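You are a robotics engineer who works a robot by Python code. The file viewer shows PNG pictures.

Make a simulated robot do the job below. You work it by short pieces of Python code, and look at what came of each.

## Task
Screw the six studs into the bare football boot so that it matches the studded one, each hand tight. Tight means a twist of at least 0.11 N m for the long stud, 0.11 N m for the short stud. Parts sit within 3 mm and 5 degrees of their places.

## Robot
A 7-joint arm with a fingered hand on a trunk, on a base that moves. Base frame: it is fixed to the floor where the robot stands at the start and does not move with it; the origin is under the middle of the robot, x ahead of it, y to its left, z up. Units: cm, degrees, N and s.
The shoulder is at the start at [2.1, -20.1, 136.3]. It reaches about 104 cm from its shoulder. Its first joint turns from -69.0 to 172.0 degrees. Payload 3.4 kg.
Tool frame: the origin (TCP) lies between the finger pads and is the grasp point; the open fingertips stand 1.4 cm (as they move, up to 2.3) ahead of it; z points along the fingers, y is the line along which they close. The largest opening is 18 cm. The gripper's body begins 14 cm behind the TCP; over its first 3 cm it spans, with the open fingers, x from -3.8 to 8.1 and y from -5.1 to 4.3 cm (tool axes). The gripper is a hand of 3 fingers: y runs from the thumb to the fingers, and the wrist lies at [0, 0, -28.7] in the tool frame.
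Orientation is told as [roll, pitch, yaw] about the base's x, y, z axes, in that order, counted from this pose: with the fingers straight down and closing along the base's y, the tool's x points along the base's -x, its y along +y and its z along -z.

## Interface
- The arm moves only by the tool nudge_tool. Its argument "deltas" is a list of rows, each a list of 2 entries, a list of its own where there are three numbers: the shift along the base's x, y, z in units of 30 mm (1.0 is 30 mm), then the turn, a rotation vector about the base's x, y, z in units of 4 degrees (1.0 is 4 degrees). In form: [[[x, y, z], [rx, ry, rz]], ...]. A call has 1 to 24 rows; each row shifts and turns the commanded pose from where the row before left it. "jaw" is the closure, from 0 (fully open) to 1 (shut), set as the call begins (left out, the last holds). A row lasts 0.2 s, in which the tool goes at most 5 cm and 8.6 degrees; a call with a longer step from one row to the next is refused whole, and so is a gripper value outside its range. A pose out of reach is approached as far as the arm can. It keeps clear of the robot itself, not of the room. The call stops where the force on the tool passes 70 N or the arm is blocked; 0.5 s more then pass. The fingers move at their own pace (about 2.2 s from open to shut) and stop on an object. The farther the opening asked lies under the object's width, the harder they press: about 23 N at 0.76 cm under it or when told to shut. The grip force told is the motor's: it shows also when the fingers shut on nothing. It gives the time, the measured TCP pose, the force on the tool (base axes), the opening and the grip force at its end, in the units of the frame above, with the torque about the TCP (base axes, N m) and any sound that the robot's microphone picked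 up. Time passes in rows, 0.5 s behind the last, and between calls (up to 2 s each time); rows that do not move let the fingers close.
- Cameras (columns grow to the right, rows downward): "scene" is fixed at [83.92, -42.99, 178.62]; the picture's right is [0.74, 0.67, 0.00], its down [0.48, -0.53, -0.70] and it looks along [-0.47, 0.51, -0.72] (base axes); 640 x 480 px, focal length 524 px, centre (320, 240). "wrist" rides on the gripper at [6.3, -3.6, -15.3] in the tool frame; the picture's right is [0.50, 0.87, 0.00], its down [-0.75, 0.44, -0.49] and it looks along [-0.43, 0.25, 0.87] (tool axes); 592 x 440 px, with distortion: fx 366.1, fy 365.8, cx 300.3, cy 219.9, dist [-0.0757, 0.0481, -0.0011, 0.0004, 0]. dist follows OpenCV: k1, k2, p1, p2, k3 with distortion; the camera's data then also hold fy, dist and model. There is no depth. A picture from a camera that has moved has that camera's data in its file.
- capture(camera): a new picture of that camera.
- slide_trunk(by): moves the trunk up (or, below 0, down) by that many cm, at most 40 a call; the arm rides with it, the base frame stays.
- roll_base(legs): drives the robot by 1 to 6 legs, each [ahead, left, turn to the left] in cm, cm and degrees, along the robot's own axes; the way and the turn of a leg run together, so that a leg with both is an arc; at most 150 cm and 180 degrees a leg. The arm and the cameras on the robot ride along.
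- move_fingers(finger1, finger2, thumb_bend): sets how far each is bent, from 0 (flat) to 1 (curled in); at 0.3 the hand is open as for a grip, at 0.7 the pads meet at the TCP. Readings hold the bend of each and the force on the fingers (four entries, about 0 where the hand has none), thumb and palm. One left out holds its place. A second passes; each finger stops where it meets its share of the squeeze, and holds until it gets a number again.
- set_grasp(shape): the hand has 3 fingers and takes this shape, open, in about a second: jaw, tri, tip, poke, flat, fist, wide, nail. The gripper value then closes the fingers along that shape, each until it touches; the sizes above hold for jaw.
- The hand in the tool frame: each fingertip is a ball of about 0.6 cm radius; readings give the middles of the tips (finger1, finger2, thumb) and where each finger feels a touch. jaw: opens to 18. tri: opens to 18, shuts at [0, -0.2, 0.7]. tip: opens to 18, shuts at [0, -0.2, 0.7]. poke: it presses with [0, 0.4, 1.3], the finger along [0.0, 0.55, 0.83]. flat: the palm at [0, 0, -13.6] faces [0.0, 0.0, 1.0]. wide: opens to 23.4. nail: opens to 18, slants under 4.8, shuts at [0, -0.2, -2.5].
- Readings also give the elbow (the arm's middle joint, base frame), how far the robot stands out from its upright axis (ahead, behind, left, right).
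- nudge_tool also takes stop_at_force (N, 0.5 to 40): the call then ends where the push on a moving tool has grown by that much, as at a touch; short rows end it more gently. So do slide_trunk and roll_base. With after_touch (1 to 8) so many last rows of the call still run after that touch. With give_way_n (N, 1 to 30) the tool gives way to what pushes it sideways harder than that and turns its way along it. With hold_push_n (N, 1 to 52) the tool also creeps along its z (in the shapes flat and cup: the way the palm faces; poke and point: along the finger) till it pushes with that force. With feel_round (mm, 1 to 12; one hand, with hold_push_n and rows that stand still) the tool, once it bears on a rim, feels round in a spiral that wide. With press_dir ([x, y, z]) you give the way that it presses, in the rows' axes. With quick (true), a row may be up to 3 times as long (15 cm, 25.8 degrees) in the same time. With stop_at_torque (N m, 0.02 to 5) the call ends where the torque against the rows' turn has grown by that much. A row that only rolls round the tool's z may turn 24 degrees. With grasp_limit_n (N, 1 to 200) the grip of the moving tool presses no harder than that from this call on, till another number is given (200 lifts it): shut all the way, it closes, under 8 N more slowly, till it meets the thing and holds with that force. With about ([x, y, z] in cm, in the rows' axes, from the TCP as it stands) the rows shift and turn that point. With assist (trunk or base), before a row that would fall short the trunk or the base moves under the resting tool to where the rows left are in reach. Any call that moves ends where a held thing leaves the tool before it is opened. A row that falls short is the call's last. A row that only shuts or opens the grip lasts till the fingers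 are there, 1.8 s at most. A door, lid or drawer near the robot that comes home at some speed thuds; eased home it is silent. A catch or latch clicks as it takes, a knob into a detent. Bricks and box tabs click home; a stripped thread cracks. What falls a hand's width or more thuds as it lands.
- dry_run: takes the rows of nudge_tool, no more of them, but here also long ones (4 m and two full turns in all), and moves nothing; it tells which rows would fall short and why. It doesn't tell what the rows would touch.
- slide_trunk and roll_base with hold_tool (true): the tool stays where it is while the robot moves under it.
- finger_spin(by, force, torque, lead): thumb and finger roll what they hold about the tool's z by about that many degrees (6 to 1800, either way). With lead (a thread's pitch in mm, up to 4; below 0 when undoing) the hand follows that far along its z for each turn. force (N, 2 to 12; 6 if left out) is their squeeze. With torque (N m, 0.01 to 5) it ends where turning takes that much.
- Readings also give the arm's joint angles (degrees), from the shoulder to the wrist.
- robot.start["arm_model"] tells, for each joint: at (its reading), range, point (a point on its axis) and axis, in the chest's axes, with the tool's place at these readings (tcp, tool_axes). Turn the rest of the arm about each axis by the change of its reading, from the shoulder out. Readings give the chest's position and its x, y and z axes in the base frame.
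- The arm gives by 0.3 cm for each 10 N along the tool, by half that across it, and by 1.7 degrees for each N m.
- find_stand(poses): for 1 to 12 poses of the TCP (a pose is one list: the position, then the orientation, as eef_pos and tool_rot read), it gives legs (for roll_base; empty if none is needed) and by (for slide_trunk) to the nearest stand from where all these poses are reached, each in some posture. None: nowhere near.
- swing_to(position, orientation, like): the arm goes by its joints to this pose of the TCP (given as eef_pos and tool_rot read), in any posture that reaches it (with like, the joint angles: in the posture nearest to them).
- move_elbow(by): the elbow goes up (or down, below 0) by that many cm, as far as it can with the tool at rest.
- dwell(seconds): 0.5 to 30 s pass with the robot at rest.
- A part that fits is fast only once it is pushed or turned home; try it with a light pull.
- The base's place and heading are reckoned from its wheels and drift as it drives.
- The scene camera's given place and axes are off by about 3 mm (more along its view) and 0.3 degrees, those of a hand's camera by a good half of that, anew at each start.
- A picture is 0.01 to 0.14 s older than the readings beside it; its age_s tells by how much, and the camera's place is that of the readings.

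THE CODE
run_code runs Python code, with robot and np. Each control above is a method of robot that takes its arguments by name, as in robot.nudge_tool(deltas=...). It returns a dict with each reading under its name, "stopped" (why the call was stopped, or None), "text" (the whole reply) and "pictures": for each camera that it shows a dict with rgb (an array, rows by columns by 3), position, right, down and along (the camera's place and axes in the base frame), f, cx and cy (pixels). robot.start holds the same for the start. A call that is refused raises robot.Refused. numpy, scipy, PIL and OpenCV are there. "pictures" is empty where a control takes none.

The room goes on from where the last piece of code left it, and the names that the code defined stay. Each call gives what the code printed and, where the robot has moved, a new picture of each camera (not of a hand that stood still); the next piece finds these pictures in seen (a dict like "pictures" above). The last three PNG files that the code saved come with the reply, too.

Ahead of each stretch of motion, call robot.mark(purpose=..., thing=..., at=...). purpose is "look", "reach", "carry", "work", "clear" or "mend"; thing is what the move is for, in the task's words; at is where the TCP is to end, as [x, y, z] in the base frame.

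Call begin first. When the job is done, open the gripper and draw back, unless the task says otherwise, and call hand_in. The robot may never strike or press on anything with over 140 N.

Request:
begin()

```text
The code runs in /workdir/runs/start0.
clock: 0.0
eef_pos: [37.9, -33.46, 127.85]
tool_rot: [0.1, -0.2, 0.2]
wrist_force: [0.4, 0.4, -0.1]
wrist_torque: [0.0, -0.01, -0.02]
opening: 18.01
gripper_force: 0.0
shape: jaw
bend: [0.3, 0.3, 0.3]
finger forces: [0.0, 0.1, 0.1, 0.0, 0.0, 0.0]
fingertips: [[8.33, 4.82, 0.71], [-8.35, 4.85, 0.66], [0.09, -9.6, 0.71]]
joint angles: [-10.4, 125.1, 17.3, 107.8, -55.8, 84.2, 114.4]
elbow: [9.35, -50.88, 158.32]
trunk travel left (down, up): [-46.8, 7.4]
robot x, y, heading: [0.11, -0.31, 0.1]
stands out: [47.2, 26.0, 24.1, 60.4]
chest position: [-1.63, -0.75, 136.54]
chest axes: [[0.9999, -0.0001, 0.0104], [0.0, 1.0, 0.0053], [-0.0104, -0.0053, 0.9999]]
at 0 s; pictures: scene, wrist
```

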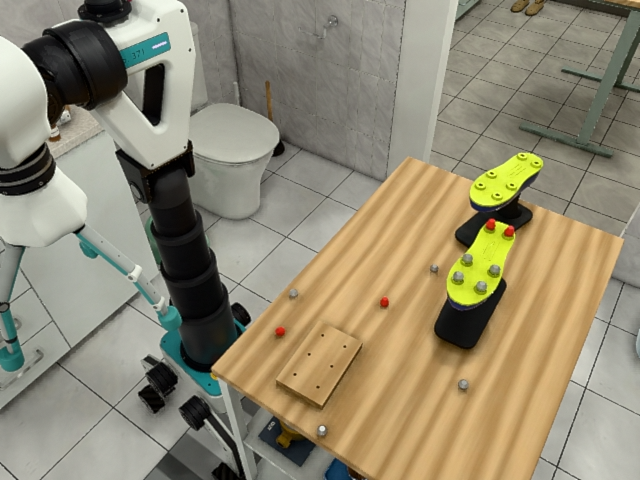

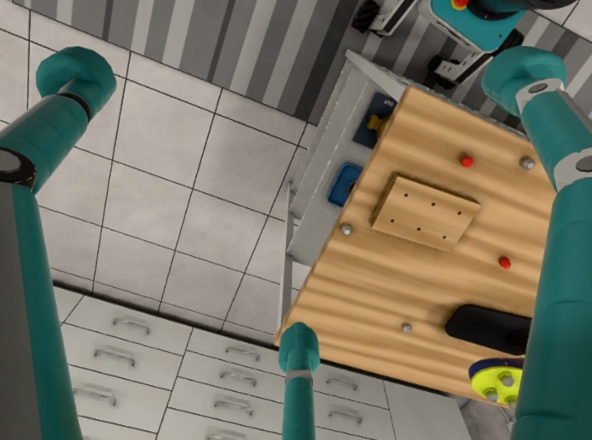

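```python
import cv2, json
from PIL import Image
print(robot.start.keys())
for k,v in robot.start.items():
    if k not in('pictures','text'): print(k,v)
for c,p in robot.start['pictures'].items():
    print(c,{k:v for k,v in p.items() if k!='rgb'})
S0=robot.start['pictures']['scene']; W0=robot.start['pictures']['wrist']
def crop(p,x0,y0,x1,y1,s,name):
    im=p['rgb'] if isinstance(p,dict) else p
    im=cv2.resize(np.ascontiguousarray(im[y0:y1,x0:x1]),None,fx=s,fy=s,interpolation=cv2.INTER_CUBIC)
    Image.fromarray(im).save(name)
crop(S0,420,140,560,360,5,'a.png')
crop(S0,250,250,490,450,4,'b.png')
crop(W0,320,120,592,440,3,'c.png')
```

```text
dict_keys(['stopped', 'text', 'clock', 'eef_pos', 'tool_rot', 'wrist_force', 'wrist_torque', 'opening', 'gripper_force', 'shape', 'bend', 'finger forces', 'fingertips', 'joint angles', 'elbow', 'trunk travel left (down, up)', 'robot x, y, heading', 'stands out', 'chest position', 'chest axes', 'pictures', 'arm_model'])
stopped None
clock 0.0
eef_pos [37.9, -33.46, 127.85]
tool_rot [0.1, -0.2, 0.2]
wrist_force [0.4, 0.4, -0.1]
wrist_torque [0.0, -0.01, -0.02]
opening 18.01
gripper_force 0.0
shape jaw
bend [0.3, 0.3, 0.3]
finger forces [0.0, 0.1, 0.1, 0.0, 0.0, 0.0]
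fingertips [[8.33, 4.82, 0.71], [-8.35, 4.85, 0.66], [0.09, -9.6, 0.71]]
joint angles [-10.4, 125.1, 17.3, 107.8, -55.8, 84.2, 114.4]
elbow [9.35, -50.88, 158.32]
trunk travel left (down, up) [-46.8, 7.4]
robot x, y, heading [0.11, -0.31, 0.1]
stands out [47.2, 26.0, 24.1, 60.4]
chest position [-1.63, -0.75, 136.54]
chest axes [[0.9999, -0.0001, 0.0104], [0.0, 1.0, 0.0053], [-0.0104, -0.0053, 0.9999]]
arm_model {'at': [-10.43, 125.08, 17.33, 107.82, -55.84, 84.18, 114.39], 'range': [[-66.0, 170.0], [-23.0, 147.0], [-147.0, 147.0], [2.0, 144.0], [-164.0, 164.0], [-115.0, 115.0], [-172.0, 172.0]], 'point': [[3.81, -11.89, -0.21], [3.81, -19.38, -0.17], [5.1, -28.79, 6.38], [11.26, -50.2, 21.86], [22.83, -47.83, 22.24], [41.86, -31.83, 19.26], [41.75, -31.88, 13.76]], 'axis': [[0.0001, -1.0, 0.0053], [-0.981, 0.001, 0.1941], [0.1116, -0.8153, 0.5681], [-0.1406, 0.553, 0.8212], [0.9024, 0.4128, -0.1235], [-0.416, 0.9094, 0.0002], [-0.0202, -0.009, -0.9998]], 'slides': [False, False, False, False, False, False, False], 'tcp': [41.28, -32.09, -9.45], 'tool_axes': [[-0.9998, -0.0033, 0.0203], [-0.0035, 1.0, -0.009], [-0.0202, -0.009, -0.9998]]}
scene {'position': array([ 83.92, -42.99, 178.62]), 'right': array([0.7399, 0.6728, 0.    ]), 'down': array([ 0.4836, -0.5318, -0.6952]), 'along': array([-0.4677,  0.5143, -0.7188]), 'f': 523.5, 'cx': 320.0, 'cy': 240.0, 'age_s': 0.115}
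wrist {'position': array([ 31.54, -37.  , 143.15]), 'right': array([-0.5029,  0.8644, -0.0016]), 'down': array([0.7506, 0.4376, 0.4952]), 'along': array([ 0.4288,  0.2478, -0.8688]), 'f': 366.1, 'cx': 300.3, 'cy': 219.9, 'fy': 365.8, 'dist': array([-0.0757,  0.0481, -0.0011,  0.0004,  0.    ]), 'model': 'radial', 'age_s': 0.138}
at 0 s; pictures: a.png, b.png, c.png
```

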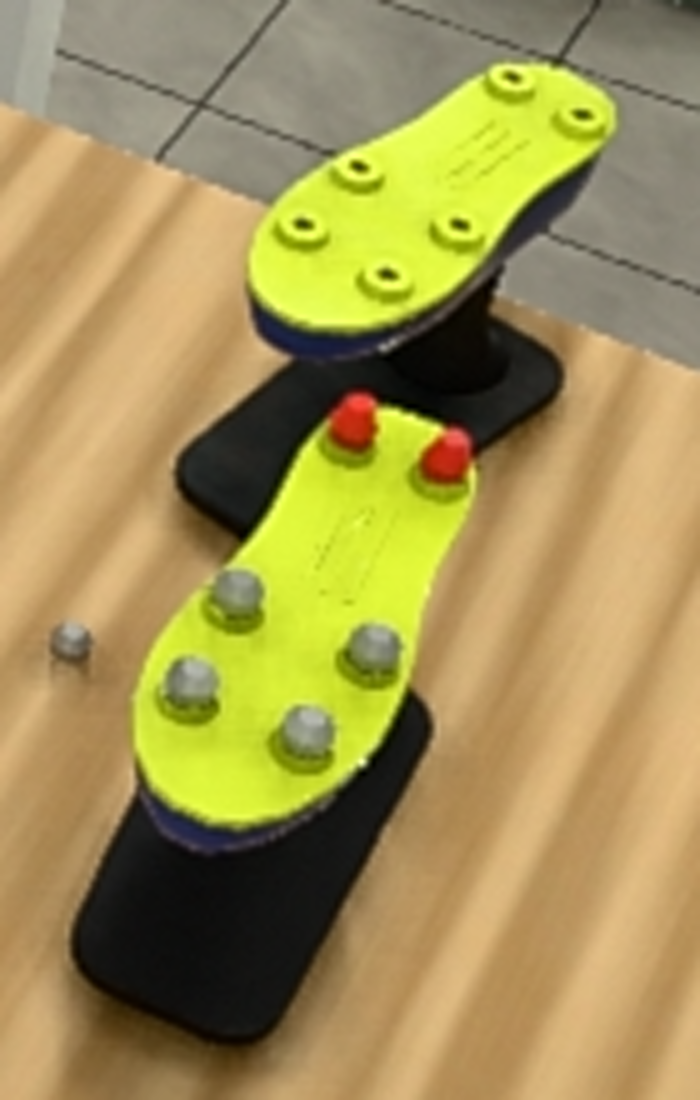

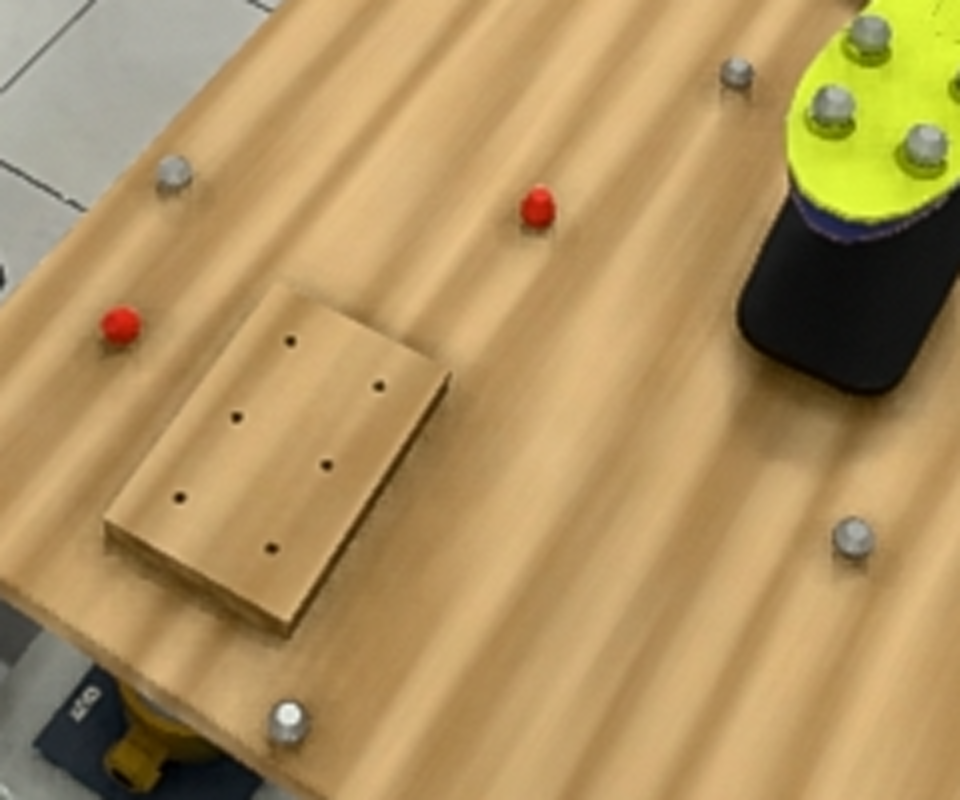

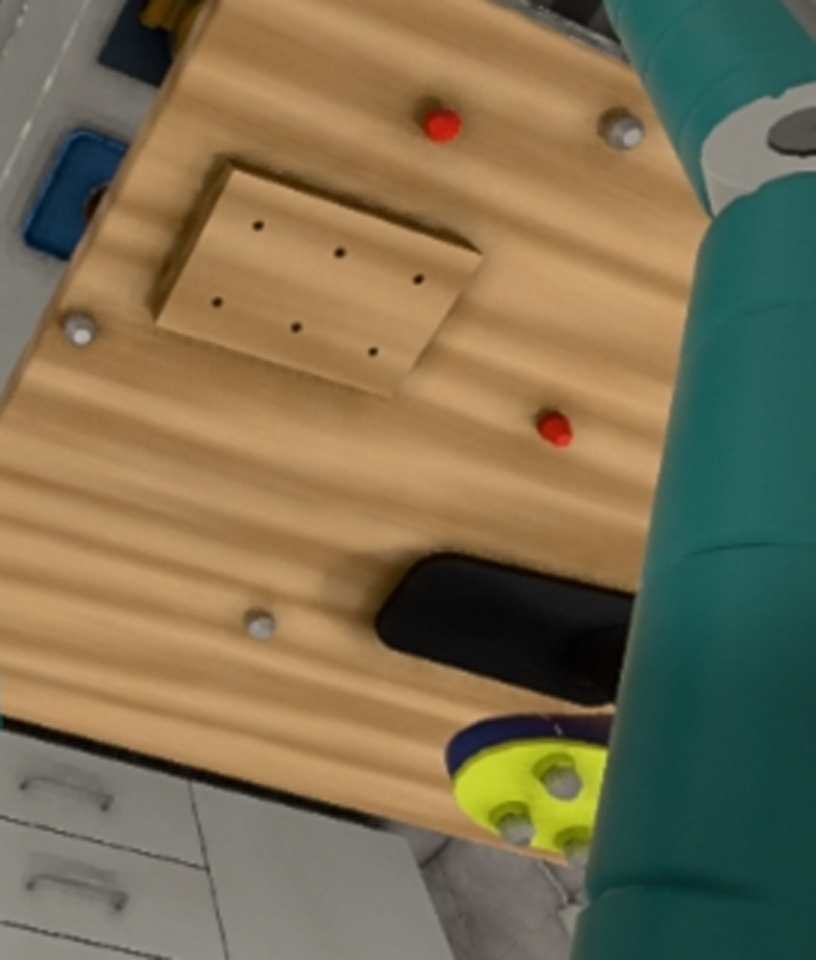

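```python
def ray(p,u,v):
    if 'dist' in p:
        K=np.array([[p['f'],0,p['cx']],[0,p['fy'],p['cy']],[0,0,1]])
        x,y=cv2.undistortPointsIter(np.array([[[u,v]]],float),K,np.array(p['dist']),None,None,(3,50,1e-10))[0,0]
    else:
        x=(u-p['cx'])/p['f']; y=(v-p['cy'])/p['f']
    d=np.array(p['along'])+x*np.array(p['right'])+y*np.array(p['down'])
    return np.array(p['position'],float),d/np.linalg.norm(d)
def proj(p,P):
    q=np.array(P,float)-np.array(p['position'])
    x=q@p['right']/(q@p['along']); y=q@p['down']/(q@p['along'])
    if 'dist' in p:
        k1,k2,p1,p2,k3=p['dist']; r2=x*x+y*y
        s=1+k1*r2+k2*r2*r2+k3*r2**3
        x,y=x*s+2*p1*x*y+p2*(r2+2*x*x), y*s+p1*(r2+2*y*y)+2*p2*x*y
        return np.array([p['f']*x+p['cx'],p['fy']*y+p['cy']])
    return np.array([p['f']*x+p['cx'],p['f']*y+p['cy']])
def tri(*obs):
    A=np.zeros((3,3));b=np.zeros(3);R=[]
    for p,u,v in obs:
        o,d=ray(p,u,v);M=np.eye(3)-np.outer(d,d);A+=M;b+=M@o;R.append((o,M))
    X=np.linalg.solve(A,b)
    return X,[round(float(np.linalg.norm(M@(X-o))),3) for o,M in R]
def onz(p,u,v,z):
    o,d=ray(p,u,v);return o+d*(z-o[2])/d[2]
np.set_printoptions(precision=2,suppress=True)
def sb(x,y): return (S0,250+(x+.5)/4-.5,250+(y+.5)/4-.5)
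def wc(x,y): return (W0,320+(x+.5)/3-.5,120+(y+.5)/3-.5)
def sa(x,y): return (S0,420+(x+.5)/5-.5,140+(y+.5)/5-.5)
pairs={'h1':((180,497),(258,226)),'h2':((237,417),(339,253)),'h3':((291,341),(418,279)),'h4':((272,548),(217,302)),'h5':((327,465),(296,327)),'h6':((379,386),(373,352)),
'redA':((121,326),(441,124)),'gA':((174,174),(623,130)),'redB':((538,208),(555,428)),'gB':((288,722),(79,329)),'gC':((853,538),(260,624))}
for k,(a,b) in pairs.items(): print(k,*tri(sb(*a),wc(*b)))
print('boot', tri(sa(190,680),wc(562,780)),tri(sa(310,728),wc(516,828)))
print('corner',tri((S0,211,369),(W0,409,85)))
pts=[(280,331),(293,293),(384,302),(322,430),(463,384),(434,268)]
ims=[cv2.resize(np.ascontiguousarray(S0['rgb'][y-14:y+14,x-14:x+14]),None,fx=10,fy=10,interpolation=cv2.INTER_CUBIC) for x,y in pts]
pts=[(467,161),(527,163),(505,262),(346,229),(406,328),(406,328)]
ims2=[cv2.resize(np.ascontiguousarray(W0['rgb'][y-14:y+14,x-14:x+14]),None,fx=10,fy=10,interpolation=cv2.INTER_CUBIC) for x,y in pts]
Image.fromarray(np.vstack([np.hstack(ims),np.hstack(ims2)])).save('a.png')
```

```text
h1 [45.65 -8.3  88.15] [0.178, 0.178]
h2 [44.65 -3.2  88.12] [0.177, 0.177]
h3 [43.62  1.95 88.06] [0.172, 0.172]
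h4 [50.74 -7.3  88.14] [0.181, 0.181]
h5 [49.74 -2.21 88.13] [0.168, 0.168]
h6 [48.73  2.89 88.2 ] [0.15, 0.15]
redA [35.92 -2.74 86.87] [0.182, 0.182]
gA [30.94  6.34 86.84] [0.163, 0.163]
redB [47.48 17.78 87.26] [0.152, 0.152]
gB [ 56.71 -12.8   87.25] [0.211, 0.211]
gC [70.68 12.13 87.31] [0.183, 0.183]
boot (array([ 60.49,  20.91, 103.69]), [0.133, 0.133]) (array([ 65.  ,  21.84, 103.73]), [0.149, 0.149])
corner (array([ 31.35, -17.82,  85.37]), [0.293, 0.293])
at 0 s; pictures: a.png
```

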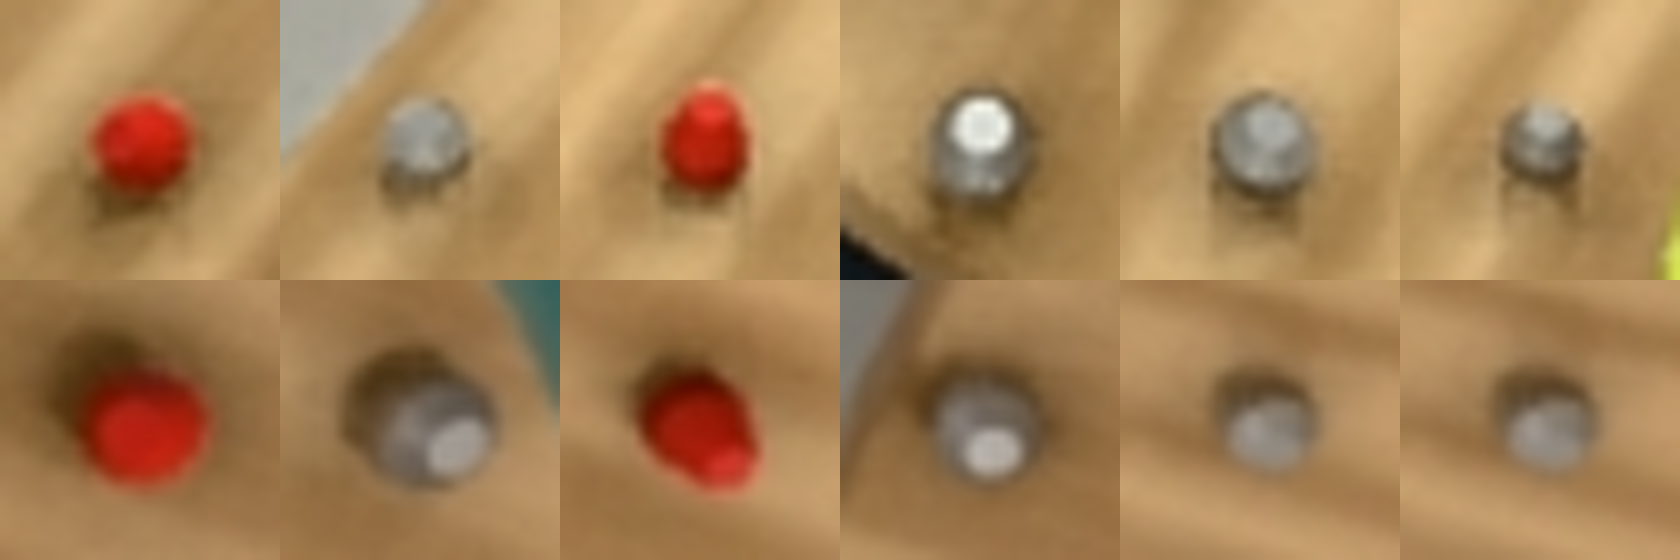

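```python
ZT=85.9
for n,(u,v) in {'c1':(211,369),'c2':(409,156),'c3':(623,238),'e':(365,479),'e2':(527,479)}.items(): print(n,onz(S0,u,v,ZT))
print('gD',onz(*sa(70,641),87.3))
hs=[(302,226),(387,274),(359,168),(459,225),(511,77),(582,115)]
for h in hs: print('hole',onz(*sa(*h),102.6))
for h in [(190,680),(310,728),(237,590),(375,645),(352,425),(447,458)]: print('stud',onz(*sa(*h),103.7))
P=[[35.9,-2.7,87],[30.9,6.3,87],[47.5,17.8,87],[56.7,-12.8,87],[70.7,12.1,87],[49,30,87],[50,38,104],[52,56,104]]
for yaw in (0,45,90,-45):
    r=robot.find_stand(poses=[p+[0,0,yaw] for p in P]); print(yaw,r['text'])
```

```text
c1 [ 31.57 -17.66  85.9 ]
c2 [19.87 66.03 85.9 ]
c3 [78.57 74.28 85.9 ]
e [ 67.52 -13.52  85.9 ]
e2 [88.01  5.11 85.9 ]
gD [49.91 33.39 87.3 ]
hole [ 49.47  48.4  102.6 ]
hole [ 53.93  48.03 102.6 ]
hole [ 49.27  53.82 102.6 ]
hole [ 54.66  53.22 102.6 ]
hole [ 51.17  64.91 102.6 ]
hole [ 55.05  64.44 102.6 ]
stud [ 60.42  21.06 103.7 ]
stud [ 64.92  22.05 103.7 ]
stud [ 59.32  26.19 103.7 ]
stud [ 64.66  27.26 103.7 ]
stud [ 58.   37.3 103.7]
stud [ 61.81  38.18 103.7 ]
0 legs: [[-7.5, 22.5, 0.0], [0.0, 0.0, 60.0]]
by: -10.0
45 legs: [[-7.5, 22.5, 0.0], [0.0, 0.0, 60.0]]
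by: -10.0
90 legs: [[-7.5, 22.5, 0.0], [0.0, 0.0, 60.0]]
by: -10.0
-45 legs: [[-7.5, 22.5, 0.0], [0.0, 0.0, 60.0]]
by: -10.0
at 0 s; pictures: scene, wrist
```

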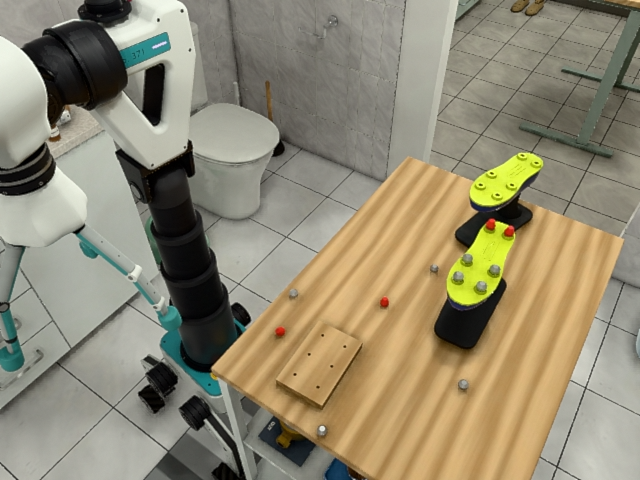

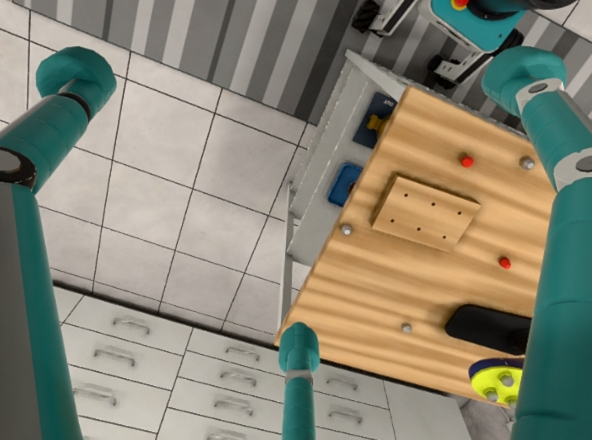

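```python
for n,(u,v,z) in {'toilet base front':(245,218,0),'toilet lid front':(270,148,42),'toilet lid near':(235,163,42),'plunger':(275,150,0),'wall corner':(387,183,0),'wall':(283,142,0),'cab':(130,295,0),'cab2':(0,410,0),
 'wheelFL':(242,312,5),'wheelFR':(193,412,5),'wheel':(160,375,5),'wheel':(152,398,3),'tealcorner':(215,392,20),'wh':(228,476,3)}.items(): print(n,onz(S0,u,v,z))
for n,(u,v,z) in {'w1':(368,15,3),'w2':(445,72,3),'w3':(510,40,3),'leg':(348,53,0),'teal':(485,52,20)}.items(): print(n,onz(W0,u,v,z))
crop(S0,100,240,320,480,4,'a.png')
crop(W0,330,0,592,140,4,'b.png')
from scipy.spatial.transform import Rotation as Rot
AM=robot.start['arm_model']
def fk_chest(q):
    R=np.eye(3);t=np.zeros(3);pts=[]
    for i in range(7):
        a=np.array(AM['axis'][i]);a=a/np.linalg.norm(a);p=np.array(AM['point'][i])
        pts.append(R@p+t)
        Ri=Rot.from_rotvec(a*np.radians(q[i]-AM['at'][i])).as_matrix()
        t=R@(p-Ri@p)+t;R=R@Ri
    return R@np.array(AM['tcp'])+t,R@np.array(AM['tool_axes']).T,pts
print(fk_chest(AM['at'])[0])
pts=fk_chest(AM['at'])[2]
print([round(np.linalg.norm(pts[i+1]-pts[i]),1) for i in range(6)], np.linalg.norm(pts[3]-pts[1]),np.linalg.norm(pts[5]-pts[3]))
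```

```text
toilet base front [-69.95  71.05   0.  ]
toilet lid front [-58.82  81.46  42.  ]
toilet lid near [-62.1  64.1  42. ]
plunger [-99.22 120.31   0.  ]
wall corner [-34.31 139.85   0.  ]
wall [-101.34  128.85    0.  ]
cab [-70.7    5.34   0.  ]
cab2 [-60.35 -56.16   0.  ]
wheelFL [-25.11  29.69   5.  ]
wheelFR [ -5.58 -10.67   5.  ]
wheel [-21.83 -16.91   3.  ]
tealcorner [ 1.96 -4.23 20.  ]
wh [ 19.31 -16.39   3.  ]
w1 [ 20.03 -17.43   3.  ]
w2 [20.75 17.28  3.  ]
w3 [ 0.79 30.02  3.  ]
leg [ 33.54 -16.2    0.  ]
teal [11.02 17.62 20.  ]
[ 41.28 -32.09  -9.45]
[np.float64(7.5), np.float64(11.5), np.float64(27.1), np.float64(11.8), np.float64(25.0), np.float64(5.5)] 38.60952991166818 35.785149154362905
at 0 s; pictures: a.png, b.png
```

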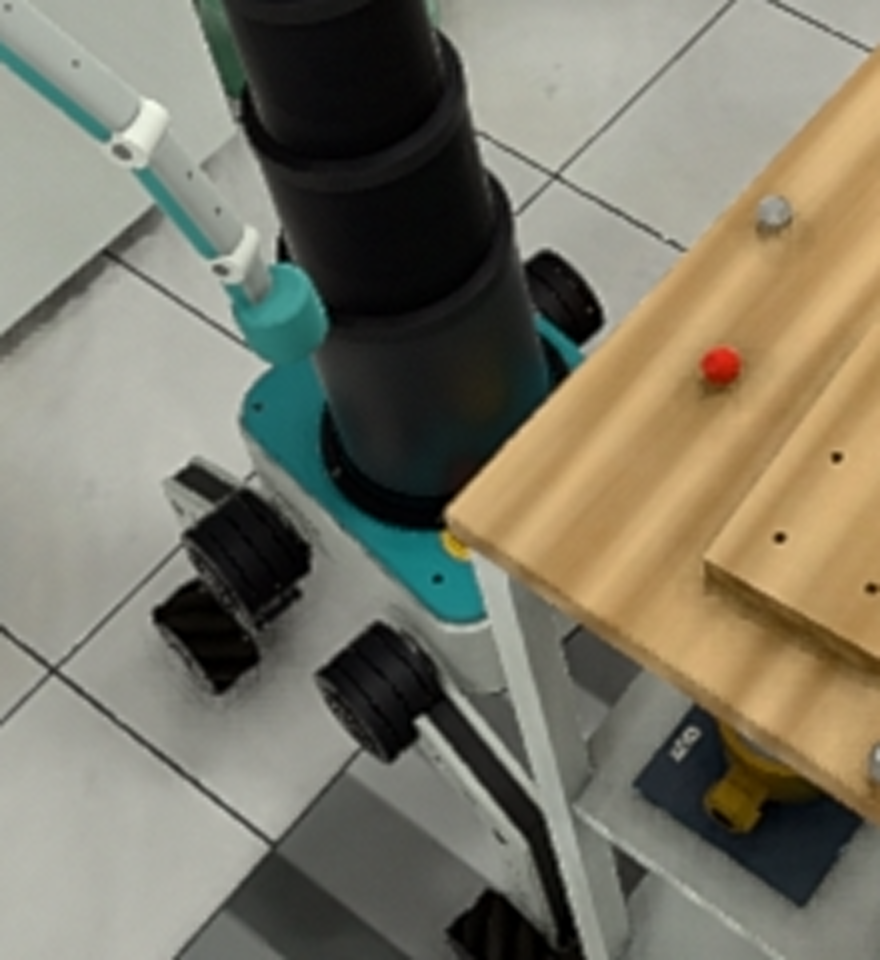

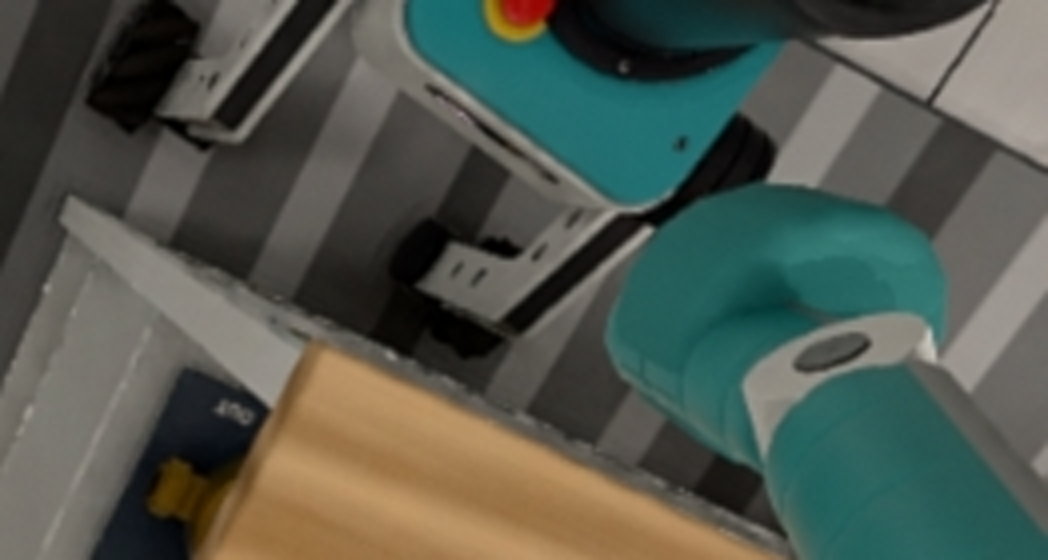

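```python
from scipy.optimize import least_squares
R0=np.diag([-1.,1,-1])
def Rtool(rpy): return Rot.from_euler('xyz',rpy,degrees=True).as_matrix()@R0
def rpy_of(R): return Rot.from_matrix(R@R0.T).as_euler('xyz',degrees=True)
print(Rtool(robot.start['tool_rot']))
lo=np.array([r[0] for r in AM['range']]);hi=np.array([r[1] for r in AM['range']])
CA0=np.array(robot.start['chest axes']).T
def ik(P,R,stand,dz,q0=None):
    x,y,h=stand;Rz=Rot.from_euler('z',h,degrees=True).as_matrix()
    C=np.array([x,y,0])+Rz@np.array([-1.74,-0.44,136.54+dz]);CA=Rz@CA0
    p=CA.T@(np.array(P)-C);Rc=CA.T@R
    q0=np.array(AM['at']) if q0 is None else q0
    def f(q):
        t,Rq,_=fk_chest(q)
        return np.r_[t-p,30*Rot.from_matrix(Rq@Rc.T).as_rotvec(),0.002*(q-q0)]
    s=least_squares(f,np.clip(q0,lo+1,hi-1),bounds=(lo,hi))
    el=CA@fk_chest(s.x)[2][3]+C
    return s.x,np.linalg.norm(s.fun[:6]),el
P={'redA':[35.9,-2.7,87.5],'gA':[30.9,6.3,87.5],'redB':[47.5,17.8,88],'gB':[56.7,-12.8,88],'gC':[70.7,12.1,88],'gD':[50,33.4,88],'toe':[50,48,105],'heel':[55,64.4,108]}
n_=np.array([.990,.138]);t_=np.array([-.138,.990])
for nn,tt,h,dz in [(-8,30,53,-5),(-8,28,68,-5),(-2,24,98,-5)]:
    xy=nn*n_+tt*t_;print('stand',xy,h,dz)
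    for k,p in P.items():
        q,e,el=ik(p,Rtool([0,0,38]),(*xy,h),dz);print('  ',k,q.round(0),round(e,2),el.round(0))
im=cv2.resize(W0['rgb'],None,fx=2,fy=2)
Rt=Rtool(robot.start['tool_rot'])
for f in robot.start['fingertips']:
    Pw=np.array(robot.start['eef_pos'])+Rt@np.array(f);uv=proj(W0,Pw);d=(Pw-W0['position'])@W0['along']
    cv2.circle(im,tuple((uv*2).astype(int)),int(2*366*.6/d),(255,0,0),1)
Image.fromarray(im).save('a.png')
```

```text
[[-1. -0.  0.]
 [-0.  1.  0.]
 [-0.  0. -1.]]
stand [-12.06  28.6 ] 53 -5
   redA [ -36.  131.  -68.  115. -115.  -21.  146.] 0.0 [ 39.  11. 149.]
   gA [  -3.  126.  -74.  128. -100.   10.  124.] 0.0 [ 33.   0. 151.]
   redB [ -6. 115. -47. 106. -69.  35.  99.] 0.0 [ 36.  -0. 145.]
   gB [  26.  112. -100.   73.  -25.   41.   30.] 0.0 [ 31.  -8. 142.]
   gC [ 12.  78. -14.  49. -98.  80.  67.] 0.0 [ 38.  -0. 123.]
   gD [-46. 112.   7.  96. -75.  49. 116.] 0.0 [ 41.   7. 139.]
   toe [-42. 131.  18.  88. -56.  63. 117.] 0.0 [ 40.  17. 148.]
   heel [-66. 147.  40.  51. -51.  77. 110.] 0.5 [ 39.  32. 143.]
stand [-11.78  26.62] 68 -5
   redA [ -25.  121.  -94.  114. -104.  -29.  133.] 0.0 [ 42.  15. 147.]
   gA [-18. 125. -93. 129. -79. -20. 107.] 0.0 [ 41.  14. 150.]
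   redB [ 13. 122. -82. 111. -58.  23.  91.] 0.0 [ 38.   5. 149.]
   gB [  81.  135. -120.   68.  -68.   60.   46.] 0.0 [ 25. -13. 134.]
   gC [  2. 106. -75.  62. -23.  47.  50.] 0.0 [ 43.   8. 139.]
   gD [-10. 114. -42. 102. -67.  37. 114.] 0.0 [ 43.  12. 144.]
   toe [-17. 112.   0.  95. -70.  71. 124.] 0.0 [ 43.  14. 144.]
   heel [-51. 134.  18.  62. -45.  71. 111.] 0.0 [ 41.  33. 146.]
stand [-5.29 23.48] 98 -5
   redA [-66.  83. -92. 113. -79. -71. 118.] 0.0 [ 52.  27. 128.]
   gA [  44.  147. -147.  138. -157.   11.  172.] 1.65 [ 40.   8. 152.]
   redB [ -27.  118. -101.  118.  -94.  -37.  149.] 0.0 [ 48.  40. 145.]
   gB [-66.  75. -99.  69. -89. -74. 156.] 0.0 [ 52.  21. 126.]
   gC [-66. 102. -84.  78. -97. -61. 172.] 3.46 [ 51.  38. 133.]
   gD [  28.  129. -107.  117.  -61.   16.  109.] 0.0 [ 47.  22. 150.]
   toe [ 26. 140. -73. 115. -53.  47. 118.] 0.0 [ 43.  21. 156.]
   heel [ 10. 122. -44.  87. -52.  65. 122.] 0.0 [ 48.  32. 150.]
at 0 s; pictures: a.png
```

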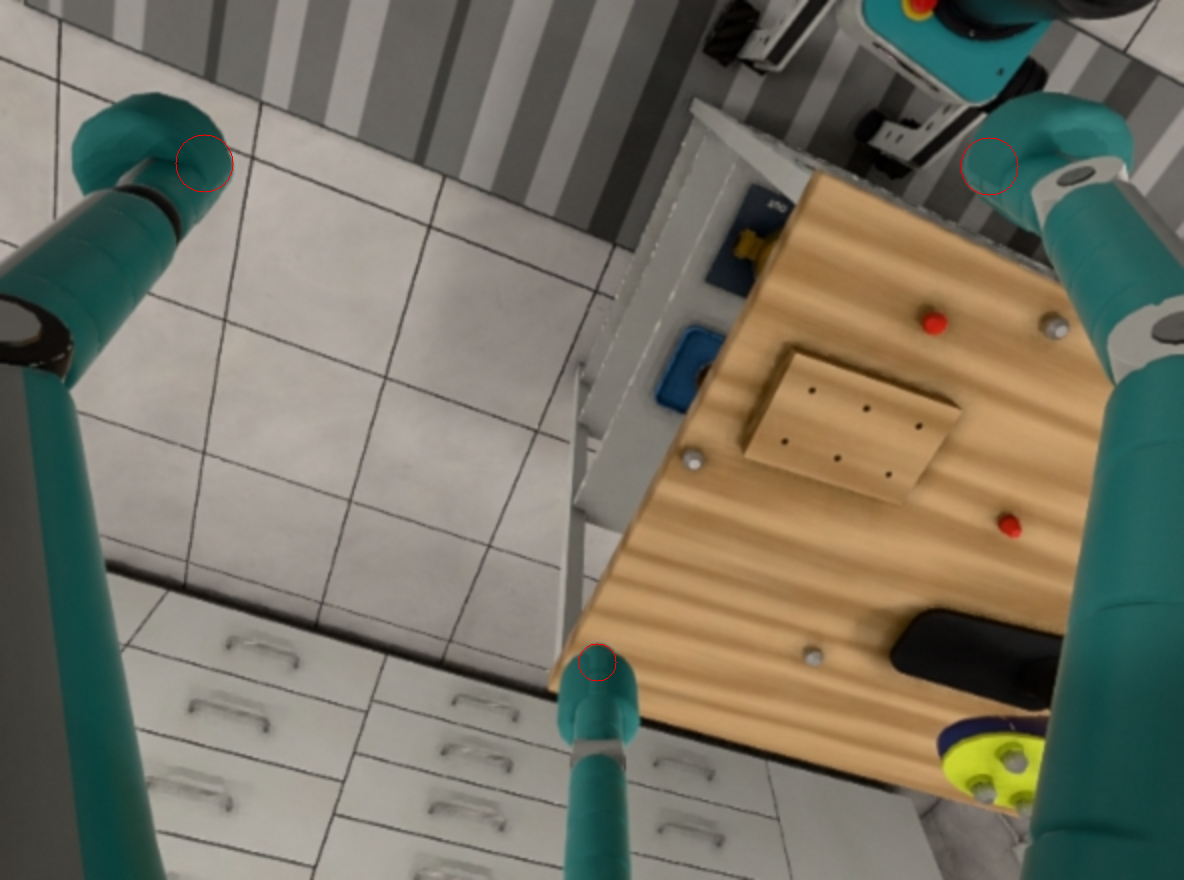

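```python
crop(S0,40,80,300,400,3,'a.png')
for u,v,z in [(152,222,0),(152,222,30),(158,262,0),(158,262,10),(100,130,85),(50,160,85)]: print(onz(S0,u,v,z))
st=(-13.3,31.5,60)
for k,p in P.items():
    q,e,el=ik(p,Rtool([0,0,38]),st,0);print('  ',k,q.round(0),round(e,2),el.round(0))
def arc_leg(chord,turn):
    a=np.radians(turn);c=np.array(chord,float)
    if abs(a)<1e-6: return [c[0],c[1],0]
    Rm=np.array([[np.cos(-a/2),-np.sin(-a/2)],[np.sin(-a/2),np.cos(-a/2)]])
    v=Rm@c*(a/2)/np.sin(a/2);return [round(v[0],1),round(v[1],1),turn]
print(arc_leg([-2.3,19.5],60))
```

```text
[-101.61   38.41    0.  ]
[-70.45  24.74  30.  ]
[-77.59  24.77   0.  ]
[-68.54  20.97  10.  ]
[-59.97  13.13  85.  ]
[-57.18  -5.    85.  ]
   redA [ -37.  117.  -77.  105. -108.  -26.  138.] 0.0 [ 41.  14. 148.]
   gA [  11.  119.  -96.  120. -109.    6.  129.] 0.01 [ 34.   3. 152.]
   redB [ -0. 114. -69. 102. -57.  22.  85.] 0.0 [ 37.   6. 149.]
   gB [  21.  106. -121.   68.   15.   37.    2.] 0.01 [ 36.   1. 143.]
   gC [-22.  82.  -6.  41. -72.  66.  58.] 0.0 [ 38.   5. 130.]
   gD [-25. 102. -20.  95. -79.  45. 113.] 0.0 [ 41.   9. 141.]
   toe [-34. 117.   8.  93. -67.  62. 119.] 0.0 [ 41.  17. 149.]
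   heel [-59. 138.  22.  61. -44.  66. 107.] 0.0 [ 40.  34. 149.]
[np.float64(8.1), np.float64(18.9), 60]
at 0 s; pictures: a.png
```

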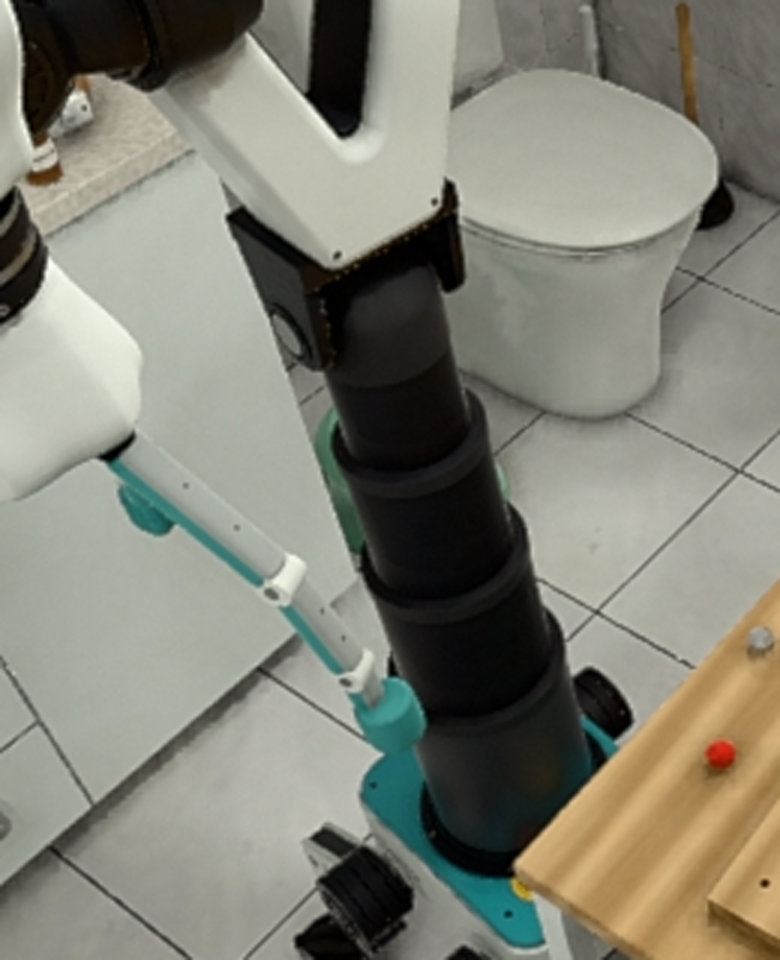

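```python
def show(r,keys=('stopped','clock','eef_pos','tool_rot','wrist_force','wrist_torque','opening','gripper_force','finger forces','fingertips','joint angles')):
    print(r['text'])
robot.mark(purpose='reach',thing='studs and bare football boot',at=[34.6,47.6,127.9])
r=robot.roll_base(legs=[[-11,12,0],[8.1,18.9,60]]);show(r)
```

```text
clock: 4.9
eef_pos: [33.68, 49.24, 127.82]
tool_rot: [0.0, -0.1, 61.8]
wrist_force: [0.7, 0.4, -0.2]
wrist_torque: [0.0, 0.01, 0.01]
opening: 18.01
gripper_force: 0.0
shape: jaw
bend: [0.3, 0.3, 0.3]
finger forces: [0.0, 0.0, 0.0, 0.1, 0.0, 0.0]
fingertips: [[8.33, 4.82, 0.71], [-8.35, 4.85, 0.66], [0.09, -9.6, 0.71]]
joint angles: [-5.3, 120.5, 14.4, 109.3, -58.3, 86.5, 113.6]
elbow: [36.32, 12.12, 156.13]
trunk travel left (down, up): [-46.8, 7.4]
robot x, y, heading: [-13.38, 31.34, 61.6]
stands out: [47.6, 28.1, 27.1, 59.4]
chest position: [-14.95, 32.31, 136.56]
chest axes: [[0.4766, 0.8791, -0.0044], [-0.8791, 0.4765, -0.0123], [-0.0087, 0.0098, 0.9999]]
at 5 s; pictures: scene, wrist
```

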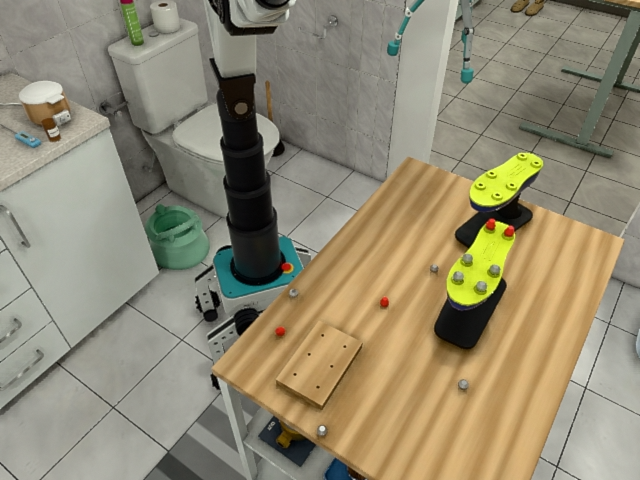

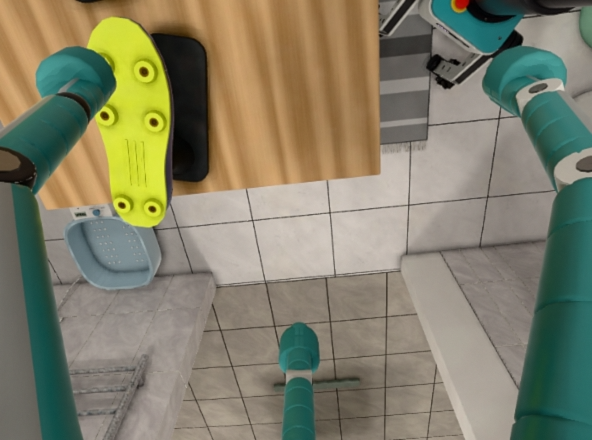

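```python
W1=seen['wrist'];S1=seen['scene']
crop(W1,70,0,220,240,5,'a.png')
def dark_center(p,u,v,r=4):
    im=p['rgb'].astype(float)[:,:,1]
    for it in range(3):
        u0,v0=int(round(u)),int(round(v))
        sub=im[v0-r:v0+r+1,u0-r:u0+r+1];yy,xx=np.mgrid[v0-r:v0+r+1,u0-r:u0+r+1]
        m=((xx-u)**2+(yy-v)**2)<=r*r
        th=(np.percentile(sub[m],80)+sub[m].min())/2
        w=np.clip(th*1.15-sub,0,None)*m
        u,v=(w*xx).sum()/w.sum(),(w*yy).sum()/w.sum()
    return u,v
hs_s=[dark_center(S1,*sa(*h)[1:],r=3) for h in hs]
hs_w={0:(144,71),2:(153,122),3:(105,116),4:(152,209),5:(122,205)}
for i,(u,v) in hs_w.items():
    uv=dark_center(W1,u,v,5);print(i,np.array(uv),np.array(hs_s[i]),*tri((S1,*hs_s[i]),(W1,*uv)))
print('corner',tri((S1,409,156),(W1,381,174)))
```

```text
0 [143.61  71.34] [480.2  184.46] [ 49.83  47.3  103.56] [0.082, 0.082]
2 [153.35 121.9 ] [491.27 172.82] [ 49.61  52.52 103.62] [0.088, 0.088]
3 [104.24 115.31] [511.5  184.49] [ 54.98  51.93 103.56] [0.1, 0.1]
4 [151.92 208.64] [522.05 154.39] [ 51.55  63.3  103.75] [0.162, 0.162]
5 [121.42 204.9 ] [535.99 162.47] [ 55.36  62.95 103.56] [0.116, 0.116]
corner (array([20.09, 64.83, 86.75]), [0.41, 0.41])
at 5 s; pictures: a.png
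```

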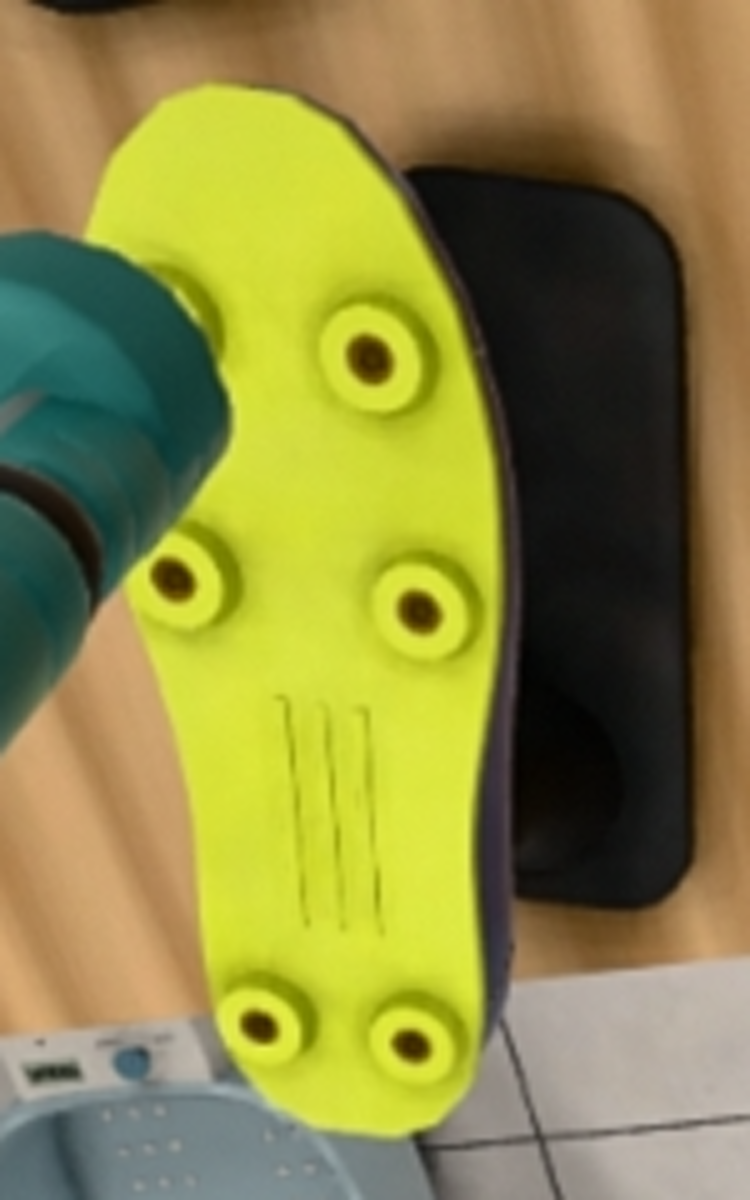

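```python
last={'r':r}
LOG=[]
def upd(r):
    last['r']=r;return r
def pose():
    r=last['r'];return np.array(r['eef_pos'],float),Rtool(r['tool_rot'])
def brief(r):
    ks=['clock','eef_pos','tool_rot','wrist_force','wrist_torque','opening','gripper_force','finger forces','fingertips','joint angles']
    print('stopped:',r['stopped']);print(' | '.join(f"{k}: {r.get(k)}" for k in ks))
    std=('clock','eef_pos','tool_rot','wrist_force','wrist_torque','opening','gripper_force','shape','bend','finger forces','fingertips','joint angles','elbow','trunk travel','robot x','stands out','chest')
    for l in r['text'].split('\n'):
        if not l.startswith(std): print('   >',l)
def path_rows(pts,R1=None,vmax=3.5,wmax=6.5,nmin=2,rot_span=(0,1),round_=4.0,p0=None,Rs=None):
    """smooth rows through via points (corners rounded), eased at both ends"""
    if p0 is None: p0,Rs=pose()
    Pn=[p0]+[np.array(p,float) for p in pts]
    dense=[Pn[0]]
    for i in range(1,len(Pn)-1):
        a,b,c=Pn[i-1],Pn[i],Pn[i+1]
        d=min(round_,np.linalg.norm(b-a)/2,np.linalg.norm(c-b)/2)
        s=b+(a-b)/np.linalg.norm(a-b)*d;e=b+(c-b)/np.linalg.norm(c-b)*d
        for t in np.linspace(0,1,12): dense.append((1-t)**2*s+2*t*(1-t)*b+t*t*e)
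    dense.append(Pn[-1]);dense=np.array(dense)
    L=np.r_[0,np.cumsum(np.linalg.norm(np.diff(dense,axis=0),axis=1))]
    rv=np.zeros(3) if R1 is None else Rot.from_matrix(R1@Rs.T).as_rotvec()
    ang=np.degrees(np.linalg.norm(rv))
    for n in range(nmin,25):
        k=np.arange(n)+.5;ramp=min(2.5,n/2)
        w=np.minimum(1,np.minimum(k,n-k)/ramp);s=np.r_[0,np.cumsum(w)]/w.sum()
        fr=np.clip((s-rot_span[0])/(rot_span[1]-rot_span[0]),0,1)
        if np.diff(s).max()*L[-1]<=vmax and np.diff(fr).max()*ang<=wmax: break
    X=np.array([np.interp(s*L[-1],L,dense[:,j]) for j in range(3)]).T if L[-1]>1e-9 else np.tile(p0,(n+1,1))
    return [[list(map(float,(X[i+1]-X[i])/3)),list(map(float,np.degrees(rv)*(fr[i+1]-fr[i])/4))] for i in range(n)]
def go(pts,R1=None,vmax=3.5,wmax=6.5,nmin=2,rot_span=(0,1),round_=4.0,quiet=False,**kw):
    rows=path_rows(pts,R1,vmax,wmax,nmin,rot_span,round_)
    r=upd(robot.nudge_tool(deltas=rows,**kw));LOG.append(r)
    if not quiet: brief(r)
    return r
tgt=[47.3,17.8,97.5]
print(robot.dry_run(deltas=path_rows([[45,21,106],tgt],Rtool([0,0,38])))['text'])
robot.mark(purpose='reach',thing='long stud',at=tgt)
r=upd(robot.set_grasp(shape='tip'));brief(r)
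r=go([[45,21,106],tgt],Rtool([0,0,38]),jaw=0.72)
```

```text
every row is in reach
fingertips at the last pose, as now bent (base frame): [[37.8, 16.2, 96.6], [50.9, 26.4, 96.6], [53.2, 9.9, 96.6]]
stopped: None
clock: 5.8 | eef_pos: [33.66, 49.25, 127.77] | tool_rot: [0.0, -0.1, 61.8] | wrist_force: [0.1, -0.2, 0.1] | wrist_torque: [0.01, 0.0, -0.02] | opening: 18.01 | gripper_force: 0.2 | finger forces: [0.1, 0.0, 0.0, 0.0, 0.0, 0.0] | fingertips: [[8.33, 4.82, 0.71], [-8.35, 4.85, 0.66], [0.09, -9.6, 0.71]] | joint angles: [-5.3, 120.5, 14.4, 109.4, -58.3, 86.4, 113.7]
stopped: None
clock: 10.6 | eef_pos: [47.35, 17.49, 97.4] | tool_rot: [0.0, 0.2, 38.2] | wrist_force: [-0.4, -0.9, -0.3] | wrist_torque: [-0.02, -0.02, -0.02] | opening: 5.03 | gripper_force: 0.0 | finger forces: [0.0, 0.0, 0.0, 0.0, 0.0, 0.1] | fingertips: [[2.75, 1.62, 0.83], [-2.71, 1.6, 0.77], [0.06, -3.09, 0.69]] | joint angles: [47.2, 120.3, -89.3, 104.4, -74.9, 49.9, 91.7]
   > joints allow a turn about the tool's z of: [80.0, -260.0]
at 11 s; pictures: scene, wrist
```

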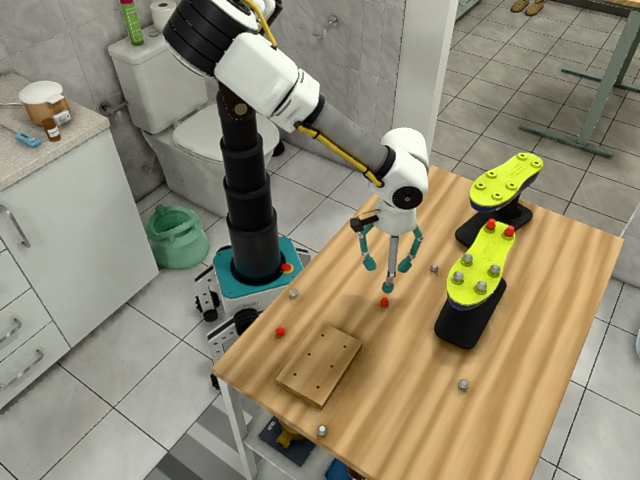

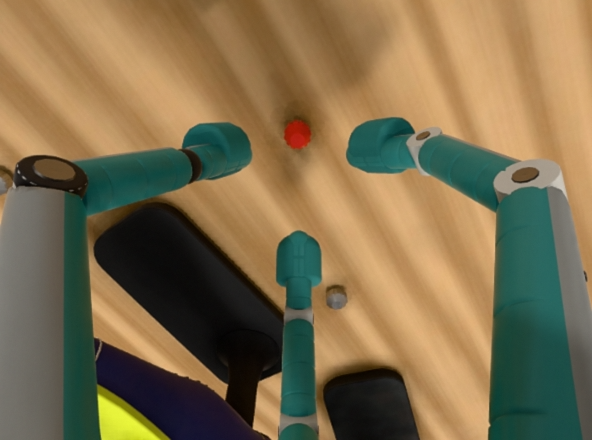

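```python
W2=seen['wrist'];S2=seen['scene'];r2=last['r']
crop(W2,170,90,430,330,4,'a.png')
crop(S2,340,190,450,320,8,'b.png')
def tiles(lst,r=20,s=10,name='c.png'):
    ims=[]
    for p,u,v in lst:
        im=cv2.copyMakeBorder(p['rgb'],r,r,r,r,cv2.BORDER_CONSTANT)
        u=int(round(u));v=int(round(v))
        ims.append(cv2.resize(np.ascontiguousarray(im[v:v+2*r,u:u+2*r]),None,fx=s,fy=s,interpolation=cv2.INTER_CUBIC))
    Image.fromarray(np.hstack(ims)).save(name)
tiles([(W2,297,133),(W2,336,296),(W2,5,180)],r=22,s=10)
print(tri((S2,384,301.5),(W2,297,133)),tri((S2,433.6,267.7),(W2,336,296)))
```

```text
(array([47.51, 17.4 , 87.86]), [0.174, 0.174]) (array([49.88, 33.23, 87.06]), [0.298, 0.298])
at 11 s; pictures: a.png, b.png, c.png
```

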